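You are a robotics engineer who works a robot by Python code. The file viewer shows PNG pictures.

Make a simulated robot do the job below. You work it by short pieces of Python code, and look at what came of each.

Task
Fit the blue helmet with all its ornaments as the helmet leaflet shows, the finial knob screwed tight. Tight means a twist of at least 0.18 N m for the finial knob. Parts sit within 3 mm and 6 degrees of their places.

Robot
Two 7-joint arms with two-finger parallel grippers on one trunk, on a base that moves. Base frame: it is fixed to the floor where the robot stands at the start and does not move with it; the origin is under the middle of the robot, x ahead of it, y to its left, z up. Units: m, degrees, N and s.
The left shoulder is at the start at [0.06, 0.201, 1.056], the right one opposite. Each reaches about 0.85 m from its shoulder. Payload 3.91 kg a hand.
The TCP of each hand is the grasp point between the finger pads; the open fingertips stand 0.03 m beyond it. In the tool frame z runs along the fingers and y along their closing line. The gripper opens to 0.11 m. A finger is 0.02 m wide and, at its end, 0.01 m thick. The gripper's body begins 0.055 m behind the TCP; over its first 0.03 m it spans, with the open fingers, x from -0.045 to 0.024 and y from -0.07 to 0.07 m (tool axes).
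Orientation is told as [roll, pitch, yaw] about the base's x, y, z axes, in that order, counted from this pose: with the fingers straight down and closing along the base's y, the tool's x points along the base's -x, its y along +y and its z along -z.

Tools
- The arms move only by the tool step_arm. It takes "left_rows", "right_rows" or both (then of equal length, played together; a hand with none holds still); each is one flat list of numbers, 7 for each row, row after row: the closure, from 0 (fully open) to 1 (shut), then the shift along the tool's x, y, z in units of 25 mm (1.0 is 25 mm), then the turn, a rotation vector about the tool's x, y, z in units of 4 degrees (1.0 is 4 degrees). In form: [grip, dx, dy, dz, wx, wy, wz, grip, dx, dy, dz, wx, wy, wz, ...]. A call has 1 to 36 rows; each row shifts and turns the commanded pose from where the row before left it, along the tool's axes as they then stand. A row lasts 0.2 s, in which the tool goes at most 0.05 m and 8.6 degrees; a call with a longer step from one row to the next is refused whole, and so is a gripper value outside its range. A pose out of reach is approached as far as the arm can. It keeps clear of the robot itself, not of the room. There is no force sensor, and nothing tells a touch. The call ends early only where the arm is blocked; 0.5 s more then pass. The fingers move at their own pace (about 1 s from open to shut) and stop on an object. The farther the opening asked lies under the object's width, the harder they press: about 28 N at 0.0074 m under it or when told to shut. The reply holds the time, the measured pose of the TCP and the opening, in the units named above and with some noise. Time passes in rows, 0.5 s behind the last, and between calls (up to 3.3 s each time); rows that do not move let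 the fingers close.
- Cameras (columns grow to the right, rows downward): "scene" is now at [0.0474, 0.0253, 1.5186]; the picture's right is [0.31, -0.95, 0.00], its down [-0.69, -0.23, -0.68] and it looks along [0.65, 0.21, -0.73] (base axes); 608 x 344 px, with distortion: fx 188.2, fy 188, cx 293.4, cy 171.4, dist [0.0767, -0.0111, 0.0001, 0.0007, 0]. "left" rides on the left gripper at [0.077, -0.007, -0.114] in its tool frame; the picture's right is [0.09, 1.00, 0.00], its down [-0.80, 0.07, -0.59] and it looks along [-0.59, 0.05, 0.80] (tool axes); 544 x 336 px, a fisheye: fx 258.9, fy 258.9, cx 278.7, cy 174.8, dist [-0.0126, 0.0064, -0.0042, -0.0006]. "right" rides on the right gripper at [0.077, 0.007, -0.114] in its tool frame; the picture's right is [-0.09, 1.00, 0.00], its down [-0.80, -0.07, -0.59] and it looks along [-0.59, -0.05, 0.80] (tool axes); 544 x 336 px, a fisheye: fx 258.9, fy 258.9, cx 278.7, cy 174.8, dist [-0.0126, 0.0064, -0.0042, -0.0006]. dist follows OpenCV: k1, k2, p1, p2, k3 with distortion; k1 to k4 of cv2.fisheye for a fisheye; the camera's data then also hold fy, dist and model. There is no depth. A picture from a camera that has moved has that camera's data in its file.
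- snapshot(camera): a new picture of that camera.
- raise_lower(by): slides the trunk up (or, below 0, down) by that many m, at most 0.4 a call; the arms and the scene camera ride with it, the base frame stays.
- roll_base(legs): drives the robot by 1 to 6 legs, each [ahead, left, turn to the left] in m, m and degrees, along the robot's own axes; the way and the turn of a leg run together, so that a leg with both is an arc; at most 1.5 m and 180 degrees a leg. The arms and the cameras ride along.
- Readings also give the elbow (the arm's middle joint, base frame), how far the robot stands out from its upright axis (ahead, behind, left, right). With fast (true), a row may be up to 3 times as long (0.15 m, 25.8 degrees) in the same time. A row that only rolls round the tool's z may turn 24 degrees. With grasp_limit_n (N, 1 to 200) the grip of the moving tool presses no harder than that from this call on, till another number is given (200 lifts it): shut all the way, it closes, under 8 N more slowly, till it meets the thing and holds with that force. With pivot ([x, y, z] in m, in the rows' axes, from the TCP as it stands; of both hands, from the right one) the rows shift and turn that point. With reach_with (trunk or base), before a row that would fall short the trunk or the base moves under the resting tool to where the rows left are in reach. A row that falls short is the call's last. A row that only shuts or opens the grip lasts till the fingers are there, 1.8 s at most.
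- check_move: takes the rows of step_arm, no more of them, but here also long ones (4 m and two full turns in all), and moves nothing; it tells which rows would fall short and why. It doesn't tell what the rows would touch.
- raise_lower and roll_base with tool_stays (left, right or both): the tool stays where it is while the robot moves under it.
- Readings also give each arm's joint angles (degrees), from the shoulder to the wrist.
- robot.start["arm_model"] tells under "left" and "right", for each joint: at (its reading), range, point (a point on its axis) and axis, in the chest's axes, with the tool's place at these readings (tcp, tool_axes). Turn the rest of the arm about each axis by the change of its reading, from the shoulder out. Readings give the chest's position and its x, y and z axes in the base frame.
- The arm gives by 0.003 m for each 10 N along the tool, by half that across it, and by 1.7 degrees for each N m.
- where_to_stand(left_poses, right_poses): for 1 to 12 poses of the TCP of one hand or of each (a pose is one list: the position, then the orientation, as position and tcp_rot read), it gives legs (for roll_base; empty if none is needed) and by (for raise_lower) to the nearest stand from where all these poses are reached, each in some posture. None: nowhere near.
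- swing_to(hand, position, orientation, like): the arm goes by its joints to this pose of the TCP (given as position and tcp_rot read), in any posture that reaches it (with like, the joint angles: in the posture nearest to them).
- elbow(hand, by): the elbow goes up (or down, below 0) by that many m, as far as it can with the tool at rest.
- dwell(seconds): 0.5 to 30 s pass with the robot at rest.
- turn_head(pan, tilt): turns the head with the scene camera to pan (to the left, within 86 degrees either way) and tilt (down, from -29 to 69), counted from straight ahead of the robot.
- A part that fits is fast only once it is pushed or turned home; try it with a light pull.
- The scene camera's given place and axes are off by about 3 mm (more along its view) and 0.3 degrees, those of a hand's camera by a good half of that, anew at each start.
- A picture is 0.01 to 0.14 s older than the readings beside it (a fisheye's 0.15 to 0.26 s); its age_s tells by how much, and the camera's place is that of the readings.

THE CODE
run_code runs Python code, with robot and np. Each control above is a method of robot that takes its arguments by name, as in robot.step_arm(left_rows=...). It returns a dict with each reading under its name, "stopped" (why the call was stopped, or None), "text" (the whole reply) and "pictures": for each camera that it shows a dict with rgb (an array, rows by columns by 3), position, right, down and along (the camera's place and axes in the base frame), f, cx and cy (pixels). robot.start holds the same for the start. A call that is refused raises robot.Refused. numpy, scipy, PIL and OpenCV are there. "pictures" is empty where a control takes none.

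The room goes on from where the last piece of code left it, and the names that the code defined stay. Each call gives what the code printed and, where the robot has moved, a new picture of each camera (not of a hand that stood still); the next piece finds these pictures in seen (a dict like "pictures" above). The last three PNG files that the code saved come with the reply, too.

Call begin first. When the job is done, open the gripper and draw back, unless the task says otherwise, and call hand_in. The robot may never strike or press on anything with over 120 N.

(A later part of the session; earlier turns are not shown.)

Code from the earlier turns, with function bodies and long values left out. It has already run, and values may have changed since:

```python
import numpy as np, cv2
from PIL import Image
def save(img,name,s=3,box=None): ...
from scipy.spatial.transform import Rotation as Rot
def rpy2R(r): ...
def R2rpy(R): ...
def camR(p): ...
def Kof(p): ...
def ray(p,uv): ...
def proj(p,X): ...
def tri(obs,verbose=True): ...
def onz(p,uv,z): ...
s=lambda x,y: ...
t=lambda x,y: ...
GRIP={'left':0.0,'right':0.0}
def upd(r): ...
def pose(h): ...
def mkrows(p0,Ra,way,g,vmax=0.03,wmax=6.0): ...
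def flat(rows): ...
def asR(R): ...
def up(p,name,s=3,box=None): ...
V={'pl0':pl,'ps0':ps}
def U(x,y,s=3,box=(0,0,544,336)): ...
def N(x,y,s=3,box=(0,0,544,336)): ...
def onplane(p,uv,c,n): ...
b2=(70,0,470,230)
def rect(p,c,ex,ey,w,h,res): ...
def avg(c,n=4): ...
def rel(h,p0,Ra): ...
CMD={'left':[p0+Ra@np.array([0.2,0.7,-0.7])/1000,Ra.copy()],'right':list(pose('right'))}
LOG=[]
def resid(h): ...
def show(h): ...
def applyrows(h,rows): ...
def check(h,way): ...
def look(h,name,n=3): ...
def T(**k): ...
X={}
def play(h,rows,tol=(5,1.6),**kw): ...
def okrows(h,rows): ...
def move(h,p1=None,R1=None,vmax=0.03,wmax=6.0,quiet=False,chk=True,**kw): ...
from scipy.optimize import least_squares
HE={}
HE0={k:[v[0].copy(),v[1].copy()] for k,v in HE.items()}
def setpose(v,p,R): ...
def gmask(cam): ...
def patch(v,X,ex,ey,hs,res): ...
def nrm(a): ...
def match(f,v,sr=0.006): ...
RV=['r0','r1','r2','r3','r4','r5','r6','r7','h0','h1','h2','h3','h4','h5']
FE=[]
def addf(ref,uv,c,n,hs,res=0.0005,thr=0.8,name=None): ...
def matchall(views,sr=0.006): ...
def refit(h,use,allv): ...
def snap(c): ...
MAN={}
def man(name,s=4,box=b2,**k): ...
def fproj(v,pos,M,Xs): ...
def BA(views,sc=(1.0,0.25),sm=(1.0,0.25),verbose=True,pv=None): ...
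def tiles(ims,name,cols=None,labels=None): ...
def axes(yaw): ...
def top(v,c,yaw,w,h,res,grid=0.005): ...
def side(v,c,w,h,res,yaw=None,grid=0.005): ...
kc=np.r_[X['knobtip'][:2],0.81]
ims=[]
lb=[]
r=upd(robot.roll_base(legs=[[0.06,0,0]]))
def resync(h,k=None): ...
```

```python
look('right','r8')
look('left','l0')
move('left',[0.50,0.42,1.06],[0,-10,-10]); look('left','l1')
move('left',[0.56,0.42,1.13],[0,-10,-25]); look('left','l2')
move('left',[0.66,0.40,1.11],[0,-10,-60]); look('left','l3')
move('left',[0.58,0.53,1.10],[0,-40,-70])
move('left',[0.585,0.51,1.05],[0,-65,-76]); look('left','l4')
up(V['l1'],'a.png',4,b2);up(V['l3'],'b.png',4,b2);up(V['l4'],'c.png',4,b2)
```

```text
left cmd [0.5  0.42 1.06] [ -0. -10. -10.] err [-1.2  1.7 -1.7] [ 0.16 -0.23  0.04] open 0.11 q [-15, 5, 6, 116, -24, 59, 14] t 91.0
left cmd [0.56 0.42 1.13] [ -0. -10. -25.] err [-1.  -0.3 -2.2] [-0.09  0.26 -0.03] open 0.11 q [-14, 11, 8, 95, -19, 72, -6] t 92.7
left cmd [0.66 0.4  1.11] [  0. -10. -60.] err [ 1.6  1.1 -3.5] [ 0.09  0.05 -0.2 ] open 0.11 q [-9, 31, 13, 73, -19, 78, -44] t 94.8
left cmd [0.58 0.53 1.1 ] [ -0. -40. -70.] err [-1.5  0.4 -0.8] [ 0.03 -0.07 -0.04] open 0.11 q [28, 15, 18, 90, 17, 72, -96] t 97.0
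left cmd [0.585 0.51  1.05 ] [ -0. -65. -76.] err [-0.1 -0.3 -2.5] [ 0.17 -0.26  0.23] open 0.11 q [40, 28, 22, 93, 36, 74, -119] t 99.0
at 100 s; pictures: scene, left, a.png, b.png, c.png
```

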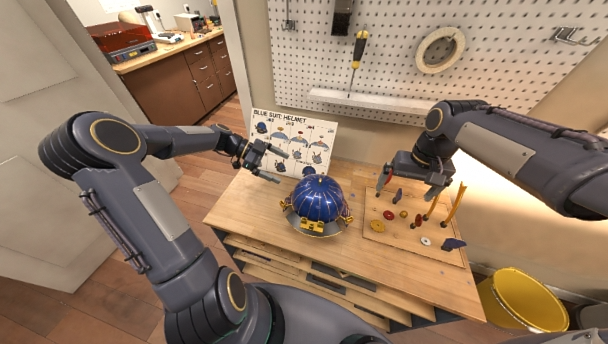

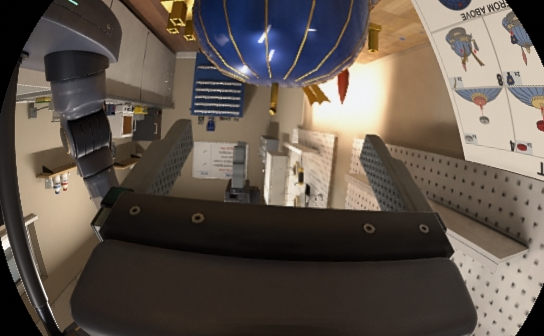

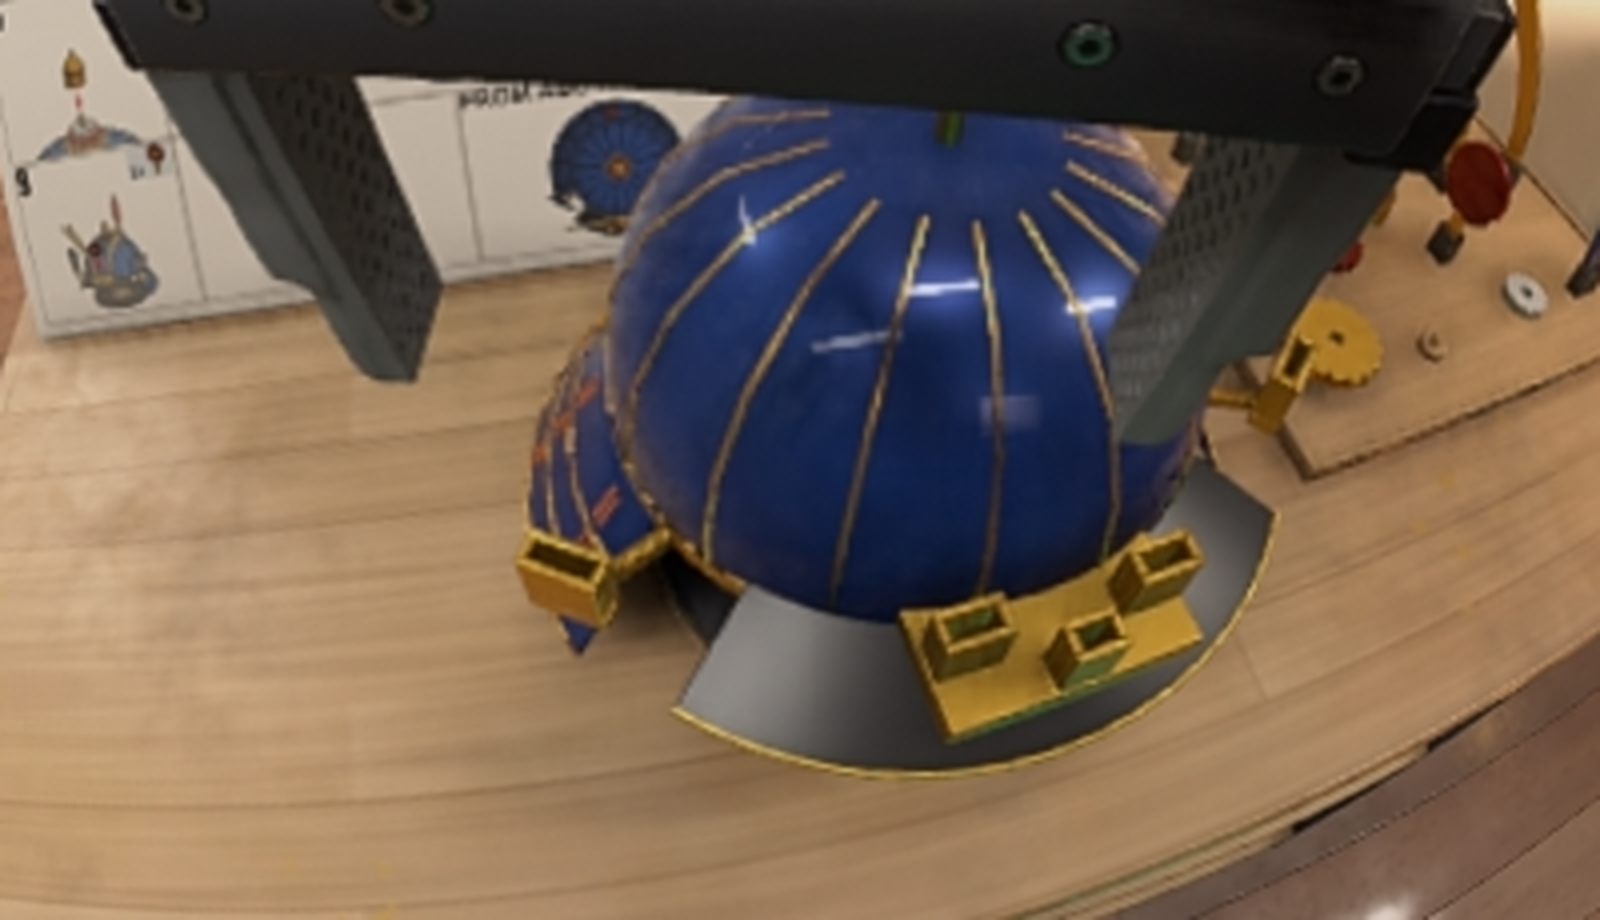

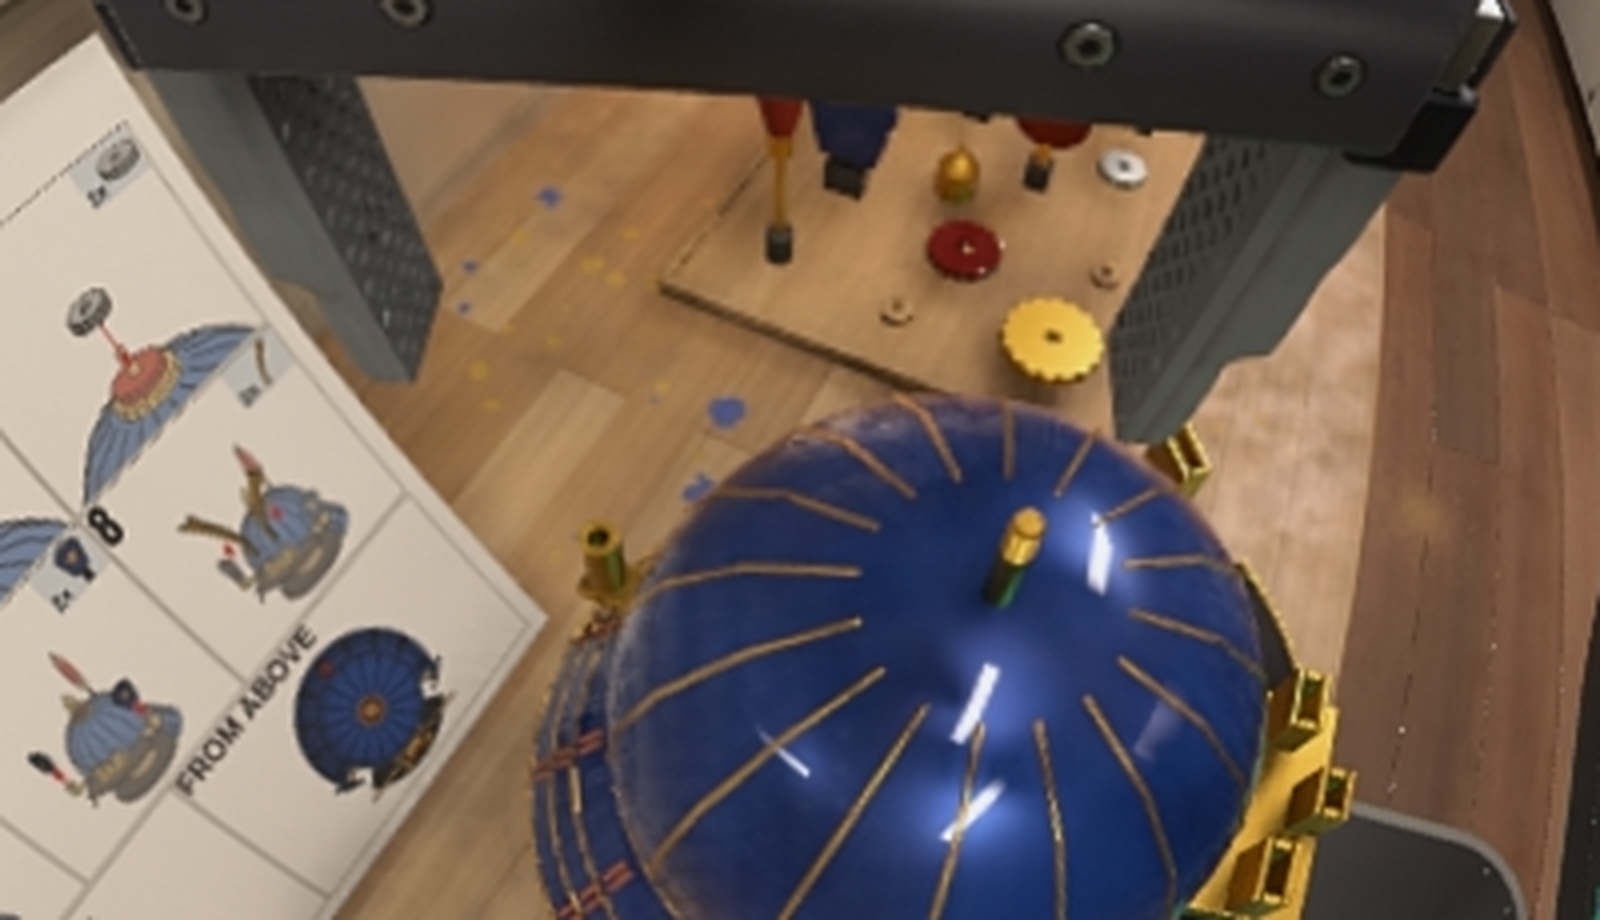

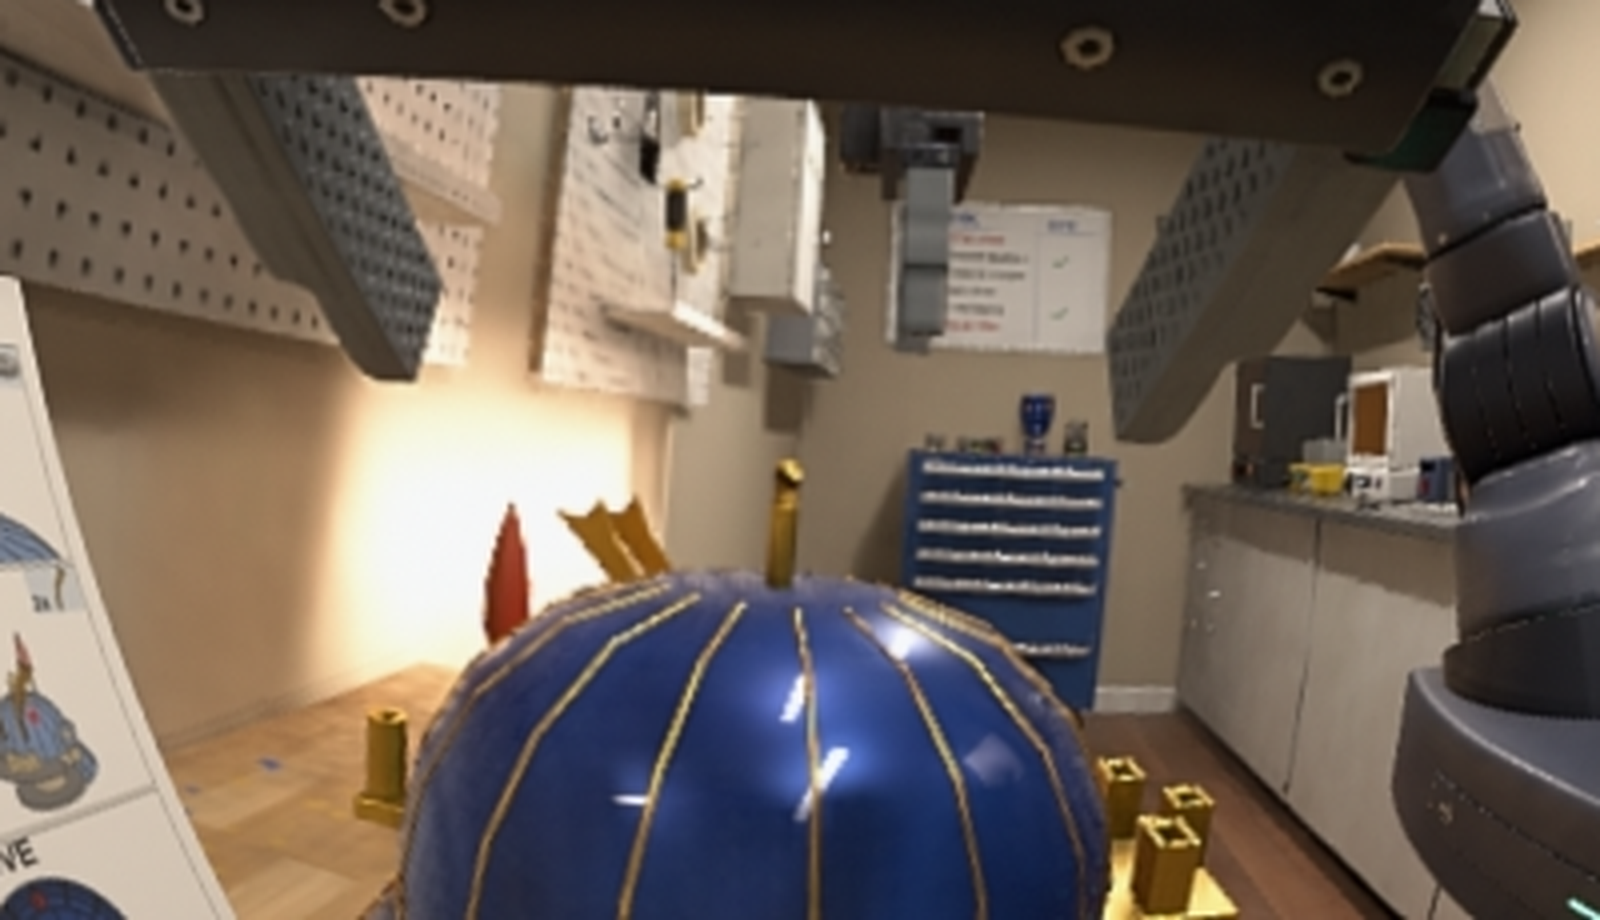

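```python
LV=['l0','l1','l2','l3','l4']
refit('left',LV,LV); 
LOG[:]=[l for l in LOG if l[0]!='left']
HE0['left'][0]=np.array([0.077,-0.007,-0.114]);HE['left']=[HE0['left'][0].copy(),HE0['left'][1].copy()]
for n in LV+['r8']: setpose(V[n],*V[n]['meas'])
V['r8']['nocmd']=True
man('tube',l3=(599,538),l4=(386,714))
man('studtop',h3=(678,453),h5=(696,345),l3=(1028,519),l4=(789,464))
man('studb',h3=(688,535),h5=(706,452),h4=(403,455),l3=(1000,595),l4=(780,585),l1=(948,138))
man('sHL',h0=(373,821),h1=(594,436),l1=(978,621),l3=(1276,868),l4=(1167,828),h4=(137,690))
man('sHR',h0=(564,819),h1=(831,408),h2=(528,389),l1=(1168,556),l3=(1312,690),l4=(1122,767))
man('sC',h0=(467,868),h1=(721,478),l1=(1097,633),l3=(1337,792),l4=(1188,795),h4=(152,799),h5=(337,787))
man('sWL',h0=(141,660),h3=(277,728),h4=(159,402),h5=(418,486),l1=(561,559))
man('sWR',h0=(856,623),h2=(948,390),h3=(1122,866),l1=(1297,358))
man('plumetip',l4=(511,503)); man('gold',l3=(1053,337),l1=(1337,338)); man('red',l3=(965,248)); man('silver',l3=(1123,166),l1=(1526,292)); man('spot1',l3=(727,410),); man('peg1',l3=(897,302)); man('peg2',l3=(1107,267)); man('knobtip',l3=(962,143))
AV=RV+['r8']+LV
matchall(AV,0.008);BA(AV,sc=(0.8,0.18),sm=(0.7,0.13),verbose=False)
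matchall(AV,0.004);BA(AV,sc=(0.8,0.18),sm=(0.7,0.13),pv=LV+['r8'])
for k in MAN: print(k,np.round(X[k],4),[(n,np.round(proj(V[n],X[k])-uv,1).tolist()) for n,uv in MAN[k].items() if np.linalg.norm(proj(V[n],X[k])-uv)>0.9])
```

```text
HE [ 0.62  0.41 -1.29  0.07 -0.07 -0.28 -1.13  0.6   1.09 -0.03 -0.03 -0.04] sd [0.61 0.61 0.72 0.07 0.08 0.07 0.45 0.37 0.67 0.05 0.06 0.06]
r8 21 med 0.04 -meas [-0.48 -0.18  0.92  0.01 -0.05 -0.07] -cmd [-0.68 -0.18  1.02  0.01 -0.05 -0.07]
l0 4 med 0.08 -meas [-0.33  0.5  -0.7  -0.03  0.04  0.05] -cmd [-0.15  0.17  1.14 -0.02  0.11  0.05]
l1 13 med 0.09 -meas [ 0.53 -0.69 -0.01 -0.06  0.06  0.01] -cmd [-0.65  0.45  0.68 -0.08 -0.09  0.01]
l2 9 med 0.08 -meas [ 0.69  0.08 -0.11 -0.04 -0.03  0.01] -cmd [-0.01 -0.69 -0.4  -0.04 -0.    0.02]
l3 24 med 0.14 -meas [-0.74 -0.05  0.61  0.03 -0.09  0.05] -cmd [ 0.93  0.62 -1.07 -0.02  0.11 -0.08]
l4 12 med 0.21 -meas [-0.21  0.38  0.18 -0.05  0.01 -0.  ] -cmd [-0.18 -0.33 -0.38  0.02 -0.15  0.12]
rms vs meas [0.52 0.46 0.46 0.05 0.06 0.07] vs cmd [0.6  0.59 0.7  0.08 0.12 0.14]
peg1 [0.7533 0.1364 0.7987] []
peg2 [0.6664 0.0428 0.7984] [('r4', [-0.8, -0.7])]
gold [0.6717 0.1133 0.8023] []
red [0.7419 0.0805 0.8018] []
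silver [ 0.6908 -0.0532  0.7964] []
spot1 [0.7928 0.2364 0.7807] []
spot3 [ 0.6058 -0.1067  0.7804] []
knobtip [0.7738 0.0272 0.8257] []
plumetip [0.8357 0.1341 0.9699] []
tube [0.7338 0.3811 0.9229] []
studtop [0.6193 0.3585 1.016 ] []
studb [0.6188 0.3586 0.9811] []
sHL [0.5044 0.3647 0.9203] [('h4', [-0.8, -2.4])]
sHR [0.5149 0.308  0.9205] [('h0', [1.2, 0.6]), ('l3', [-0.1, -2.0])]
sC [0.4953 0.3338 0.92  ] [('h4', [-0.7, -1.5])]
sWL [0.5402 0.4715 0.9019] [('h0', [-0.1, -1.4])]
sWR [0.5891 0.2239 0.9027] []
at 100 s; pictures: none, as the robot has not moved
```

```python
def grip(h,opening,n=1,**kw):
    GRIP[h]=float(np.clip(1-opening/0.11,0,1))
    r=play(h,[[GRIP[h],0,0,0,0,0,0]]*n,**kw); print(h,'opening',r[h+'_opening']); return r
def pnp(n,sr=0.005,verbose=True,extra=()):
    v=V[n];setpose(v,*v['meas']);obs=[]
    for f in FE:
        if 'Xba' not in f or len(f['obs'])<3: continue
        f['X']=onplane(V[f['ref']],f['uv'],f['Xba'],np.cross(f['ex'],f['ey']))
        if f.get('gone'): continue
        o=match(f,v,sr)
        if o is not None: obs.append((f['Xba'],o))
    obs+=list(extra)
    t,Rc=HE[v['cam']];pm,Rm=v['meas']
    dc=np.r_[(v['cmd'][0]-pm)*1000,np.degrees(Rot.from_matrix(v['cmd'][1]@Rm.T).as_rotvec())]
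    Xs=np.array([o[0] for o in obs]).reshape(-1,3);uv=np.array([o[1] for o in obs]).reshape(-1,2)
    def TT(x): return pm+x[:3]/1000,Rot.from_rotvec(np.radians(x[3:])).as_matrix()@Rm
    def fun(x):
        p,R=TT(x);e=(fproj(v,p+R@t,R@Rc,Xs)-uv)/0.2
        return np.r_[e.ravel(),x/np.repeat([0.7,0.12],3),(x-dc)/np.repeat([0.9,0.2],3)*(0 if v.get('nocmd') else 1)]
    x=least_squares(fun,np.zeros(6),loss='soft_l1',f_scale=2).x
    s=least_squares(fun,x,loss='cauchy',f_scale=2);x=s.x
    setpose(v,*TT(x))
    e=np.linalg.norm(fun(x)[:2*len(obs)].reshape(-1,2),axis=1)*0.2
    sd=np.sqrt(np.diag(np.linalg.inv(s.jac.T@s.jac)))
    if verbose: print(n,'n',len(obs),'med',np.round(np.median(e),2) if len(e) else None,'tool',np.round(v['tool'][0],4),'-cmd',np.round(x-dc,2),'-meas',np.round(x,2),'sd',np.round(sd[:3],2))
    return v
def see(h,n,**k):
    look(h,n);return pnp(n,**k)
move('right',[0.6717,0.1133,0.93],[0,0,8.3])
grip('right',0.075)
move('right',[0.6717,0.1133,0.86],vmax=0.02)
v=see('right','g0')
def mark(v,pts,name,s=4,box=b2,lines=()):
    img=np.ascontiguousarray(v['rgb'][box[1]:box[3],box[0]:box[2]][::-1,::-1])
    im=np.array(Image.fromarray(img).resize((int(img.shape[1]*s),int(img.shape[0]*s)),Image.LANCZOS))
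    def px(P):
        u=proj(v,P);return np.array([(box[2]-1-u[...,0]+0.5)*s,(box[3]-1-u[...,1]+0.5)*s]).T
    for P in pts:
        q=px(np.array(P));cv2.drawMarker(im,(int(round(q[0])),int(round(q[1]))),(0,255,0),cv2.MARKER_CROSS,10,1)
    for Ln in lines:
        cv2.polylines(im,[np.round(px(np.array(Ln))*16).astype(np.int32)],False,(0,255,255),1,cv2.LINE_AA,4)
    if name: Image.fromarray(im).save(name)
    return im
def pads(v):
    p,R=v['tool'];o=v['open']/2
    return [[p+R@np.array(q) for q in [(0.01,sg*o,-0.03),(0.01,sg*o,0),(0.01,sg*o,0.03),(-0.01,sg*o,0.03),(-0.01,sg*o,0),(-0.01,sg*o,-0.03)]] for sg in(1,-1)]
mark(v,[X['gold']],'a.png',6,(150,20,410,220),pads(v))
```

```text
right cmd [0.6717 0.1133 0.93  ] [0.  0.  8.3] err [-0.6  0.8  2.2] [-0.2  -0.03 -0.2 ] open 0.1101 q [-22, 39, -22, 93, -8, 52, 9] t 101.3
right opening 0.0751
right cmd [0.6717 0.1133 0.86  ] [0.  0.  8.3] err [ 0.7 -1.2  2.4] [-0.13  0.18 -0.3 ] open 0.0751 q [-18, 47, -21, 95, -7, 42, 8] t 103.5
g0 n 3 med 0.04 tool [0.6724 0.1115 0.8614] -cmd [ 0.72 -1.78  1.42 -0.1   0.03 -0.15] -meas [ 0.62  0.42 -0.68  0.01 -0.05  0.15] sd [0.17 0.16 0.28]
at 104 s; pictures: scene, right, a.png
```

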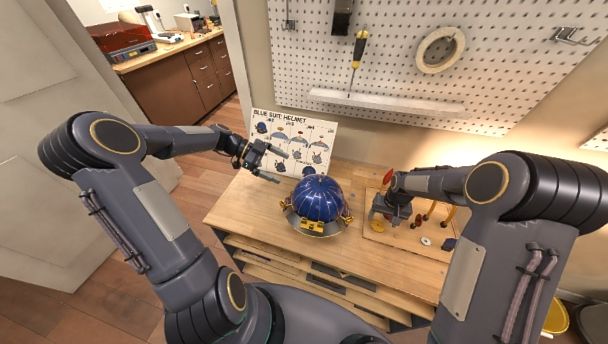

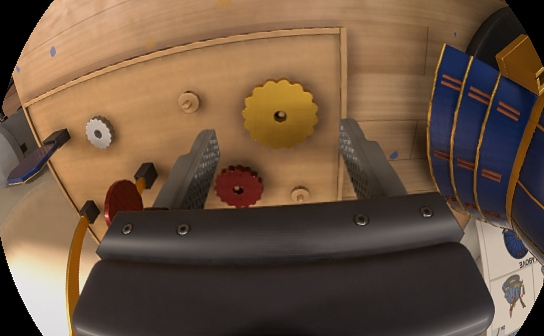

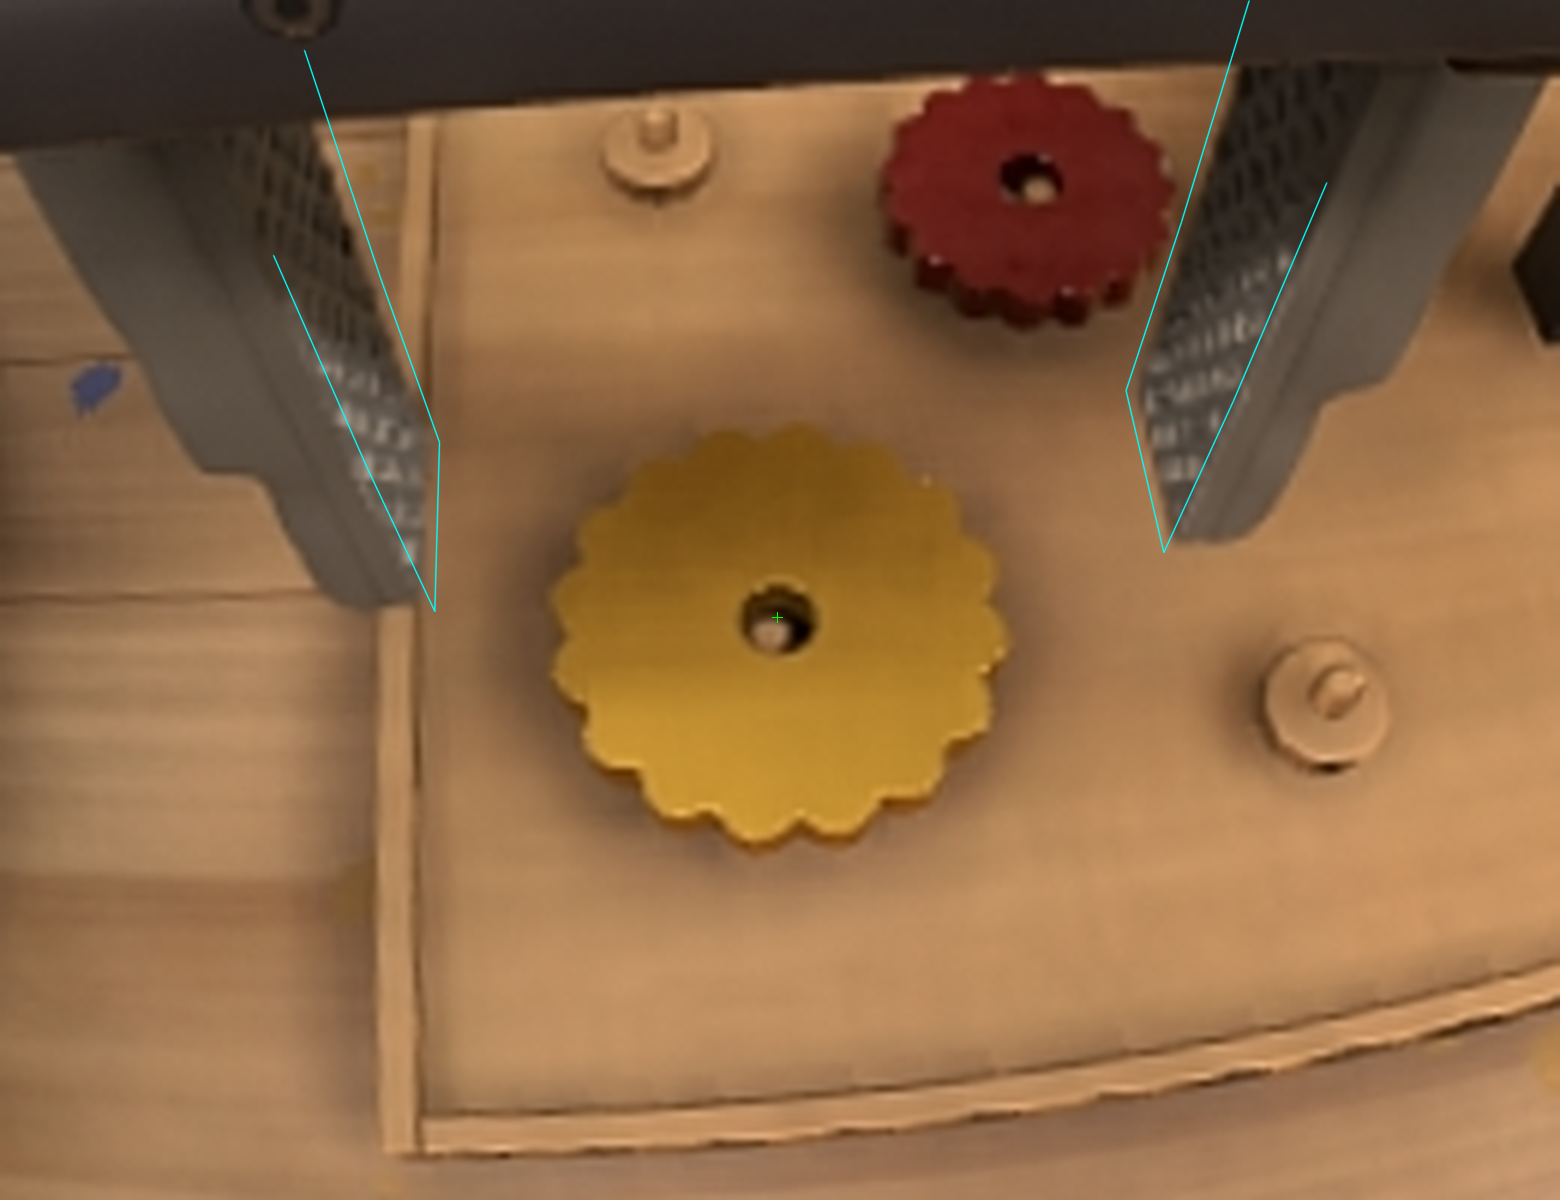

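```python
resync('right')
def to(h,v,target,R1=None,**k):
    # move so that the true tool (as located in view v, taken at the present command) gets to target
    return move(h,CMD[h][0]+np.array(target)-v['tool'][0],R1,**k)
to('right',v,[0.6717,0.1133,0.8237],[0,0,8.3],vmax=0.012)
v=see('right','g1')
def intool(v,P): 
    p,R=v['tool'];return np.round(R.T@(np.array(P)-p)*1000,2)
print(intool(v,X['gold']))
mark(v,[X['gold']],'a.png',6,(150,20,410,220),pads(v))
```

```text
resync right 3 [-0.12 -0.07  2.  ] [-0.21  0.07 -0.23] sd [0.6  0.8  0.43] [0.08 0.09 0.05]
right cmd [0.6709 0.115  0.8243] [0.  0.  8.3] err [ 0.6 -0.3 -0.5] [ 0.41 -0.04  0.2 ] open 0.0751 q [-16, 51, -20, 95, -7, 36, 7] t 105.1
g1 n 2 med 0.11 tool [0.6719 0.1144 0.8228] -cmd [ 0.99 -0.64 -1.51  0.37 -0.05  0.31] -meas [ 0.25 -0.23 -0.93 -0.04 -0.    0.11] sd [0.12 0.19 0.34]
[ 0.35 -1.16 20.49]
at 106 s; pictures: scene, right, a.png
```

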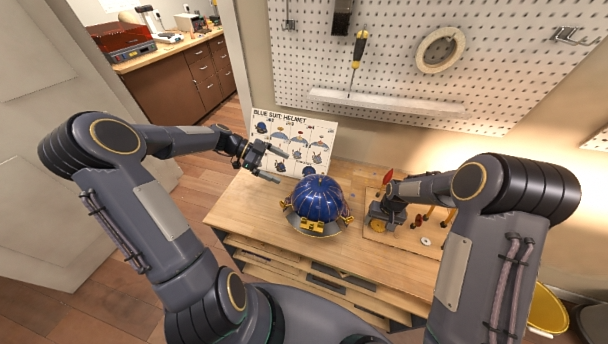

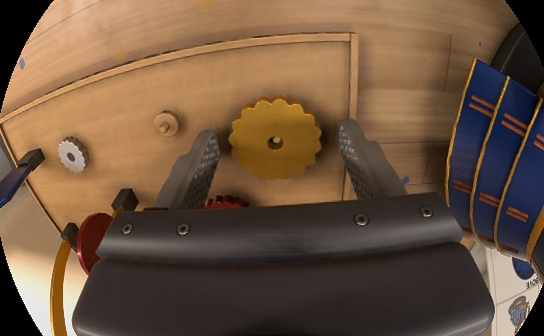

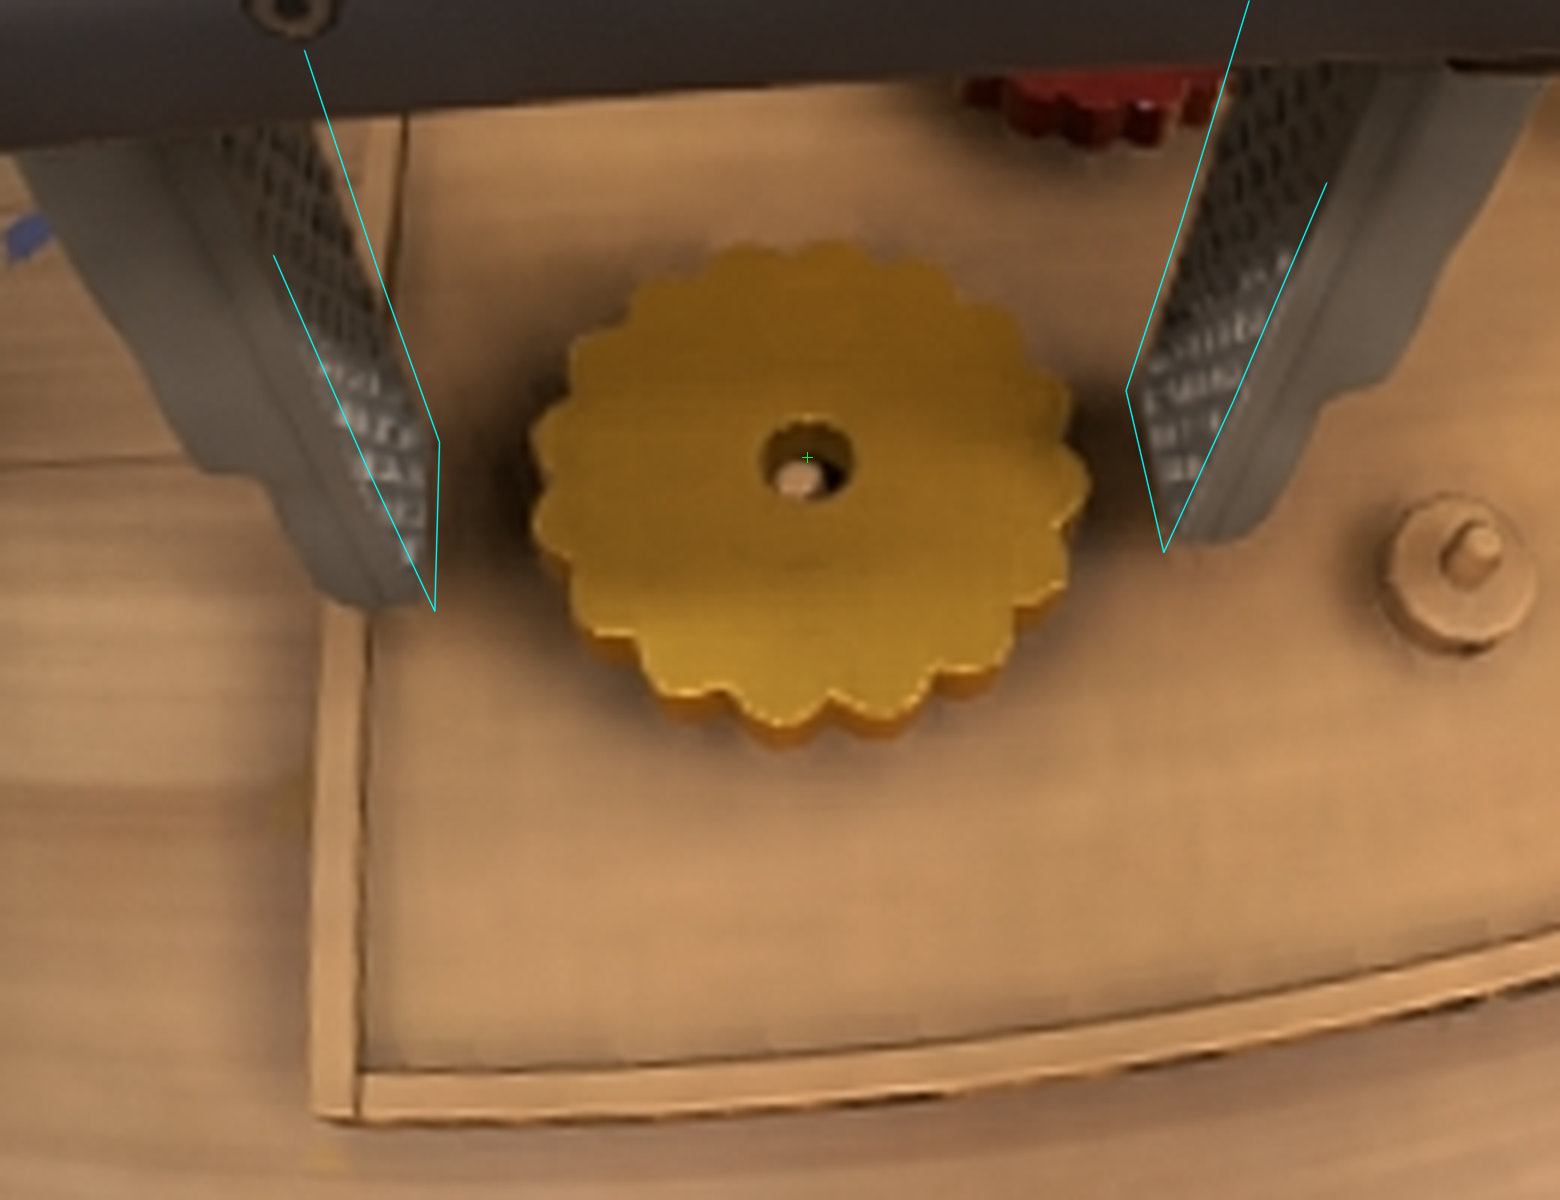

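```python
def rel(h,d,**k): return move(h,CMD[h][0]+np.array(d)/1000,None,**k)
rel('right',[0,-1,0.3])
grip('right',0.06)
grip('right',0.0,grasp_limit_n=16)
v=see('right','g2')
a=mark(v,[X['gold']],None,4,(170,60,390,220),pads(v))
rel('right',[0,0,15],vmax=0.005)
rel('right',[0,0,50],vmax=0.02)
v=see('right','g3')
b=mark(v,[],None,4,(170,60,390,220),pads(v))
tiles([a,b],'a.png')
```

```text
right cmd [0.6709 0.114  0.8246] [0.  0.  8.3] err [-0.1 -0.5 -0.1] [ 0.41 -0.04  0.3 ] open 0.0751 q [-16, 51, -20, 95, -7, 36, 7] t 106.1
right opening 0.0602
right opening 0.0557
g2 n 2 med 0.04 tool [0.6716 0.1136 0.8229] -cmd [ 0.76 -0.41 -1.68  0.32 -0.04  0.32] -meas [ 0.32  0.19  0.5  -0.09 -0.    0.02] sd [0.12 0.19 0.33]
right cmd [0.6709 0.114  0.8396] [0.  0.  8.3] err [ 1.7 -0.2 -0.5] [ 0.41 -0.04  0.3 ] open 0.0557 q [-16, 49, -20, 95, -7, 38, 7] t 109.8
right cmd [0.6709 0.114  0.8896] [0.  0.  8.3] err [ 0.5 -0.1 -2.1] [ 0.41 -0.04  0.3 ] open 0.0557 q [-19, 43, -21, 95, -8, 45, 8] t 110.8
g3 n 3 med 0.18 tool [0.6721 0.1143 0.8878] -cmd [ 1.21  0.27 -1.74  0.32 -0.1   0.29] -meas [ 0.66  0.27  0.24 -0.1   0.04 -0.11] sd [0.21 0.18 0.27]
at 111 s; pictures: scene, right, a.png
```

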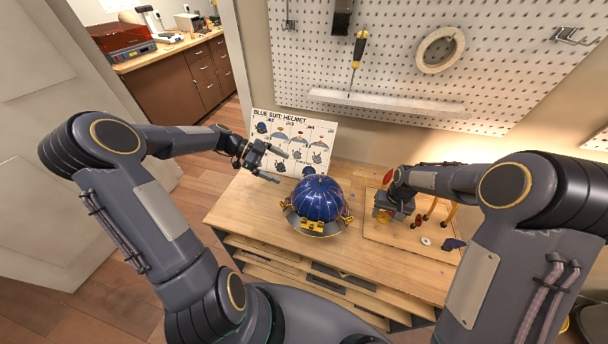

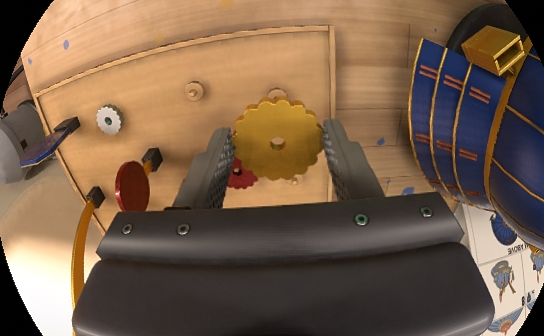

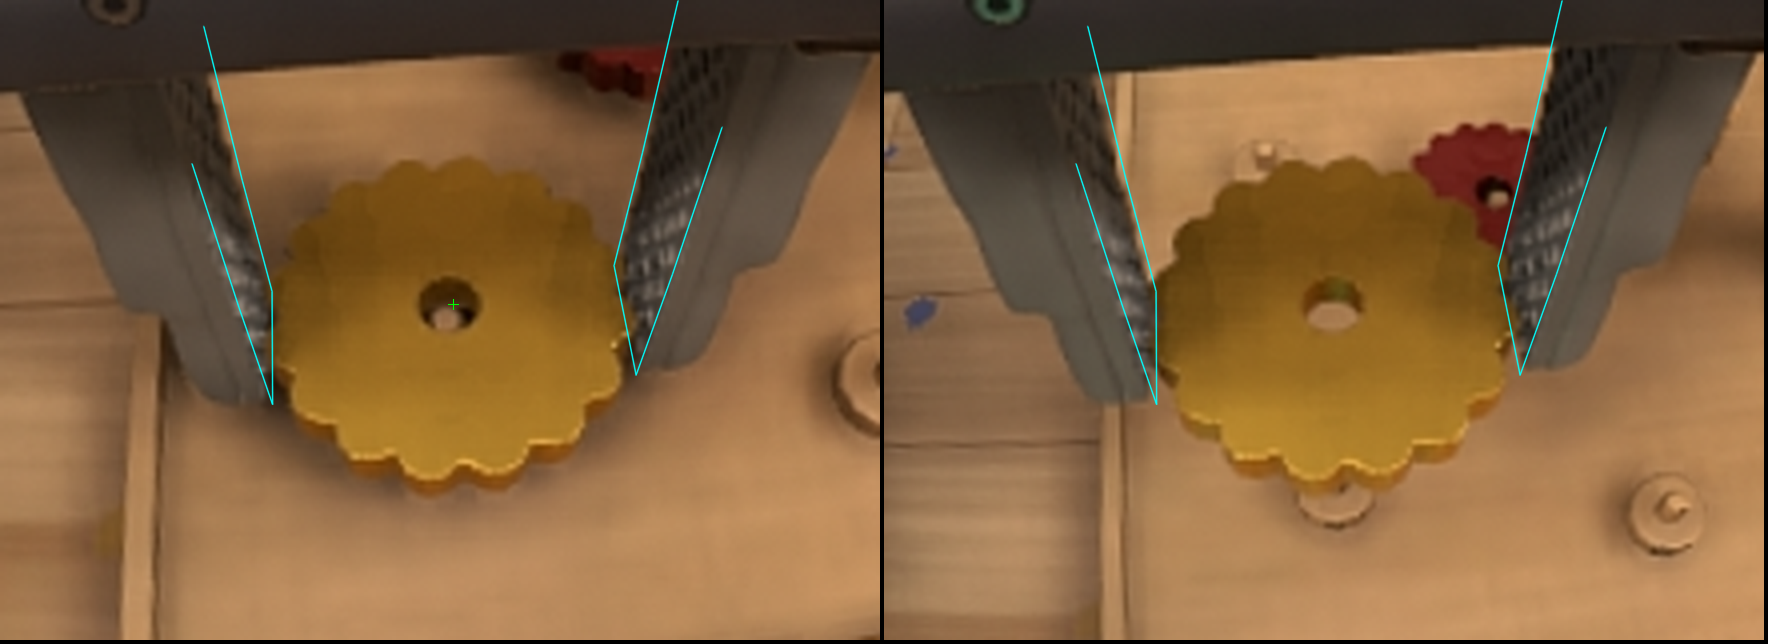

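```python
def held(v,uv,z):
    # point in the tool frame on the ray through uv at tool height z
    t,Rc=HE[v['cam']];d=Rc@(camR(v).T@ray(v,uv));return t+d*(z-t[2])/d[2]
bb=(170,60,390,220)
hold=held(V['g3'],U(449,304,4,bb),0.0206);print(hold)
STUD=np.array([0.6191,0.3586,1.0175])
resync('right')
move('right',[0.66,0.12,1.10])
move('right',[STUD[0],STUD[1],1.10])
v=see('right','g4')
move('right',[STUD[0],STUD[1],1.062],vmax=0.015)
v=see('right','g5');w=see('left','g5l')
def W(v,q): p,R=v['tool'];return p+R@np.array(q)
print('hole',W(v,hold),'stud',STUD)
def vline(P,z0,z1): return [np.r_[P[:2],z] for z in np.linspace(z0,z1,8)]
def circ(c,r,ex=(1,0,0),ey=(0,1,0)): return [np.array(c)+r*(np.cos(a)*np.array(ex)+np.sin(a)*np.array(ey)) for a in np.linspace(0,2*np.pi,33)]
mark(V['g4'],[STUD,X['tube'],X['sWL'],X['sWR'],X['studb']],'a.png',4,b2)
mark(v,[STUD,X['studb'],X['sWL'],X['sWR']],'b.png',4,b2)
lb_=(220,70,330,170)
mark(w,[STUD,W(v,hold),X['studb']],'c.png',10,lb_,[circ(W(v,hold),0.0278)])
```

```text
[1.35384907e-05 1.31908218e-04 2.06000000e-02]
resync right 9 [ 0.28 -0.33 -0.7 ] [ 0.27 -0.03  0.19] sd [0.71 0.69 0.83] [0.2  0.05 0.14]
right cmd [0.66 0.12 1.1 ] [ 0.3 -0.1  8.5] err [ 0.8 -1.  -2. ] [ 0.15 -0.11  0.21] open 0.0557 q [-31, 26, -24, 81, -9, 78, 11] t 113.6
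right cmd [0.6191 0.3586 1.1   ] [ 0.3 -0.1  8.5] err [-1.4 -1.8  1.1] [ 0.15 -0.11  0.11] open 0.0557 q [-47, 46, -16, 62, -4, 84, 35] t 116.0
g4 n 4 med 0.18 tool [0.6182 0.3581 1.1005] -cmd [-0.9  -0.46  0.48  0.18 -0.08  0.09] -meas [ 0.8   0.84 -0.62  0.03  0.03 -0.02] sd [0.59 0.59 0.62]
right cmd [0.6191 0.3586 1.062 ] [ 0.3 -0.1  8.5] err [-0.2 -0.1  0.6] [ 0.15 -0.11  0.11] open 0.0557 q [-46, 48, -16, 67, -5, 78, 35] t 117.7
g5 n 5 med 0.22 tool [0.6187 0.3589 1.0623] -cmd [-0.36  0.34  0.33  0.16 -0.06  0.11] -meas [ 0.24  0.14 -0.37  0.01  0.05  0.  ] sd [0.4  0.47 0.33]
g5l n 4 med 0.19 tool [0.5848 0.5102 1.0478] -cmd [ 0.04 -0.18 -0.31  0.03 -0.15  0.12] -meas [ 0.01  0.13  0.34 -0.04  0.   -0.01] sd [0.51 0.52 0.52]
hole [0.61874058 0.35922547 1.04173106] stud [0.6191 0.3586 1.0175]
at 119 s; pictures: scene, right, a.png, b.png, c.png
```

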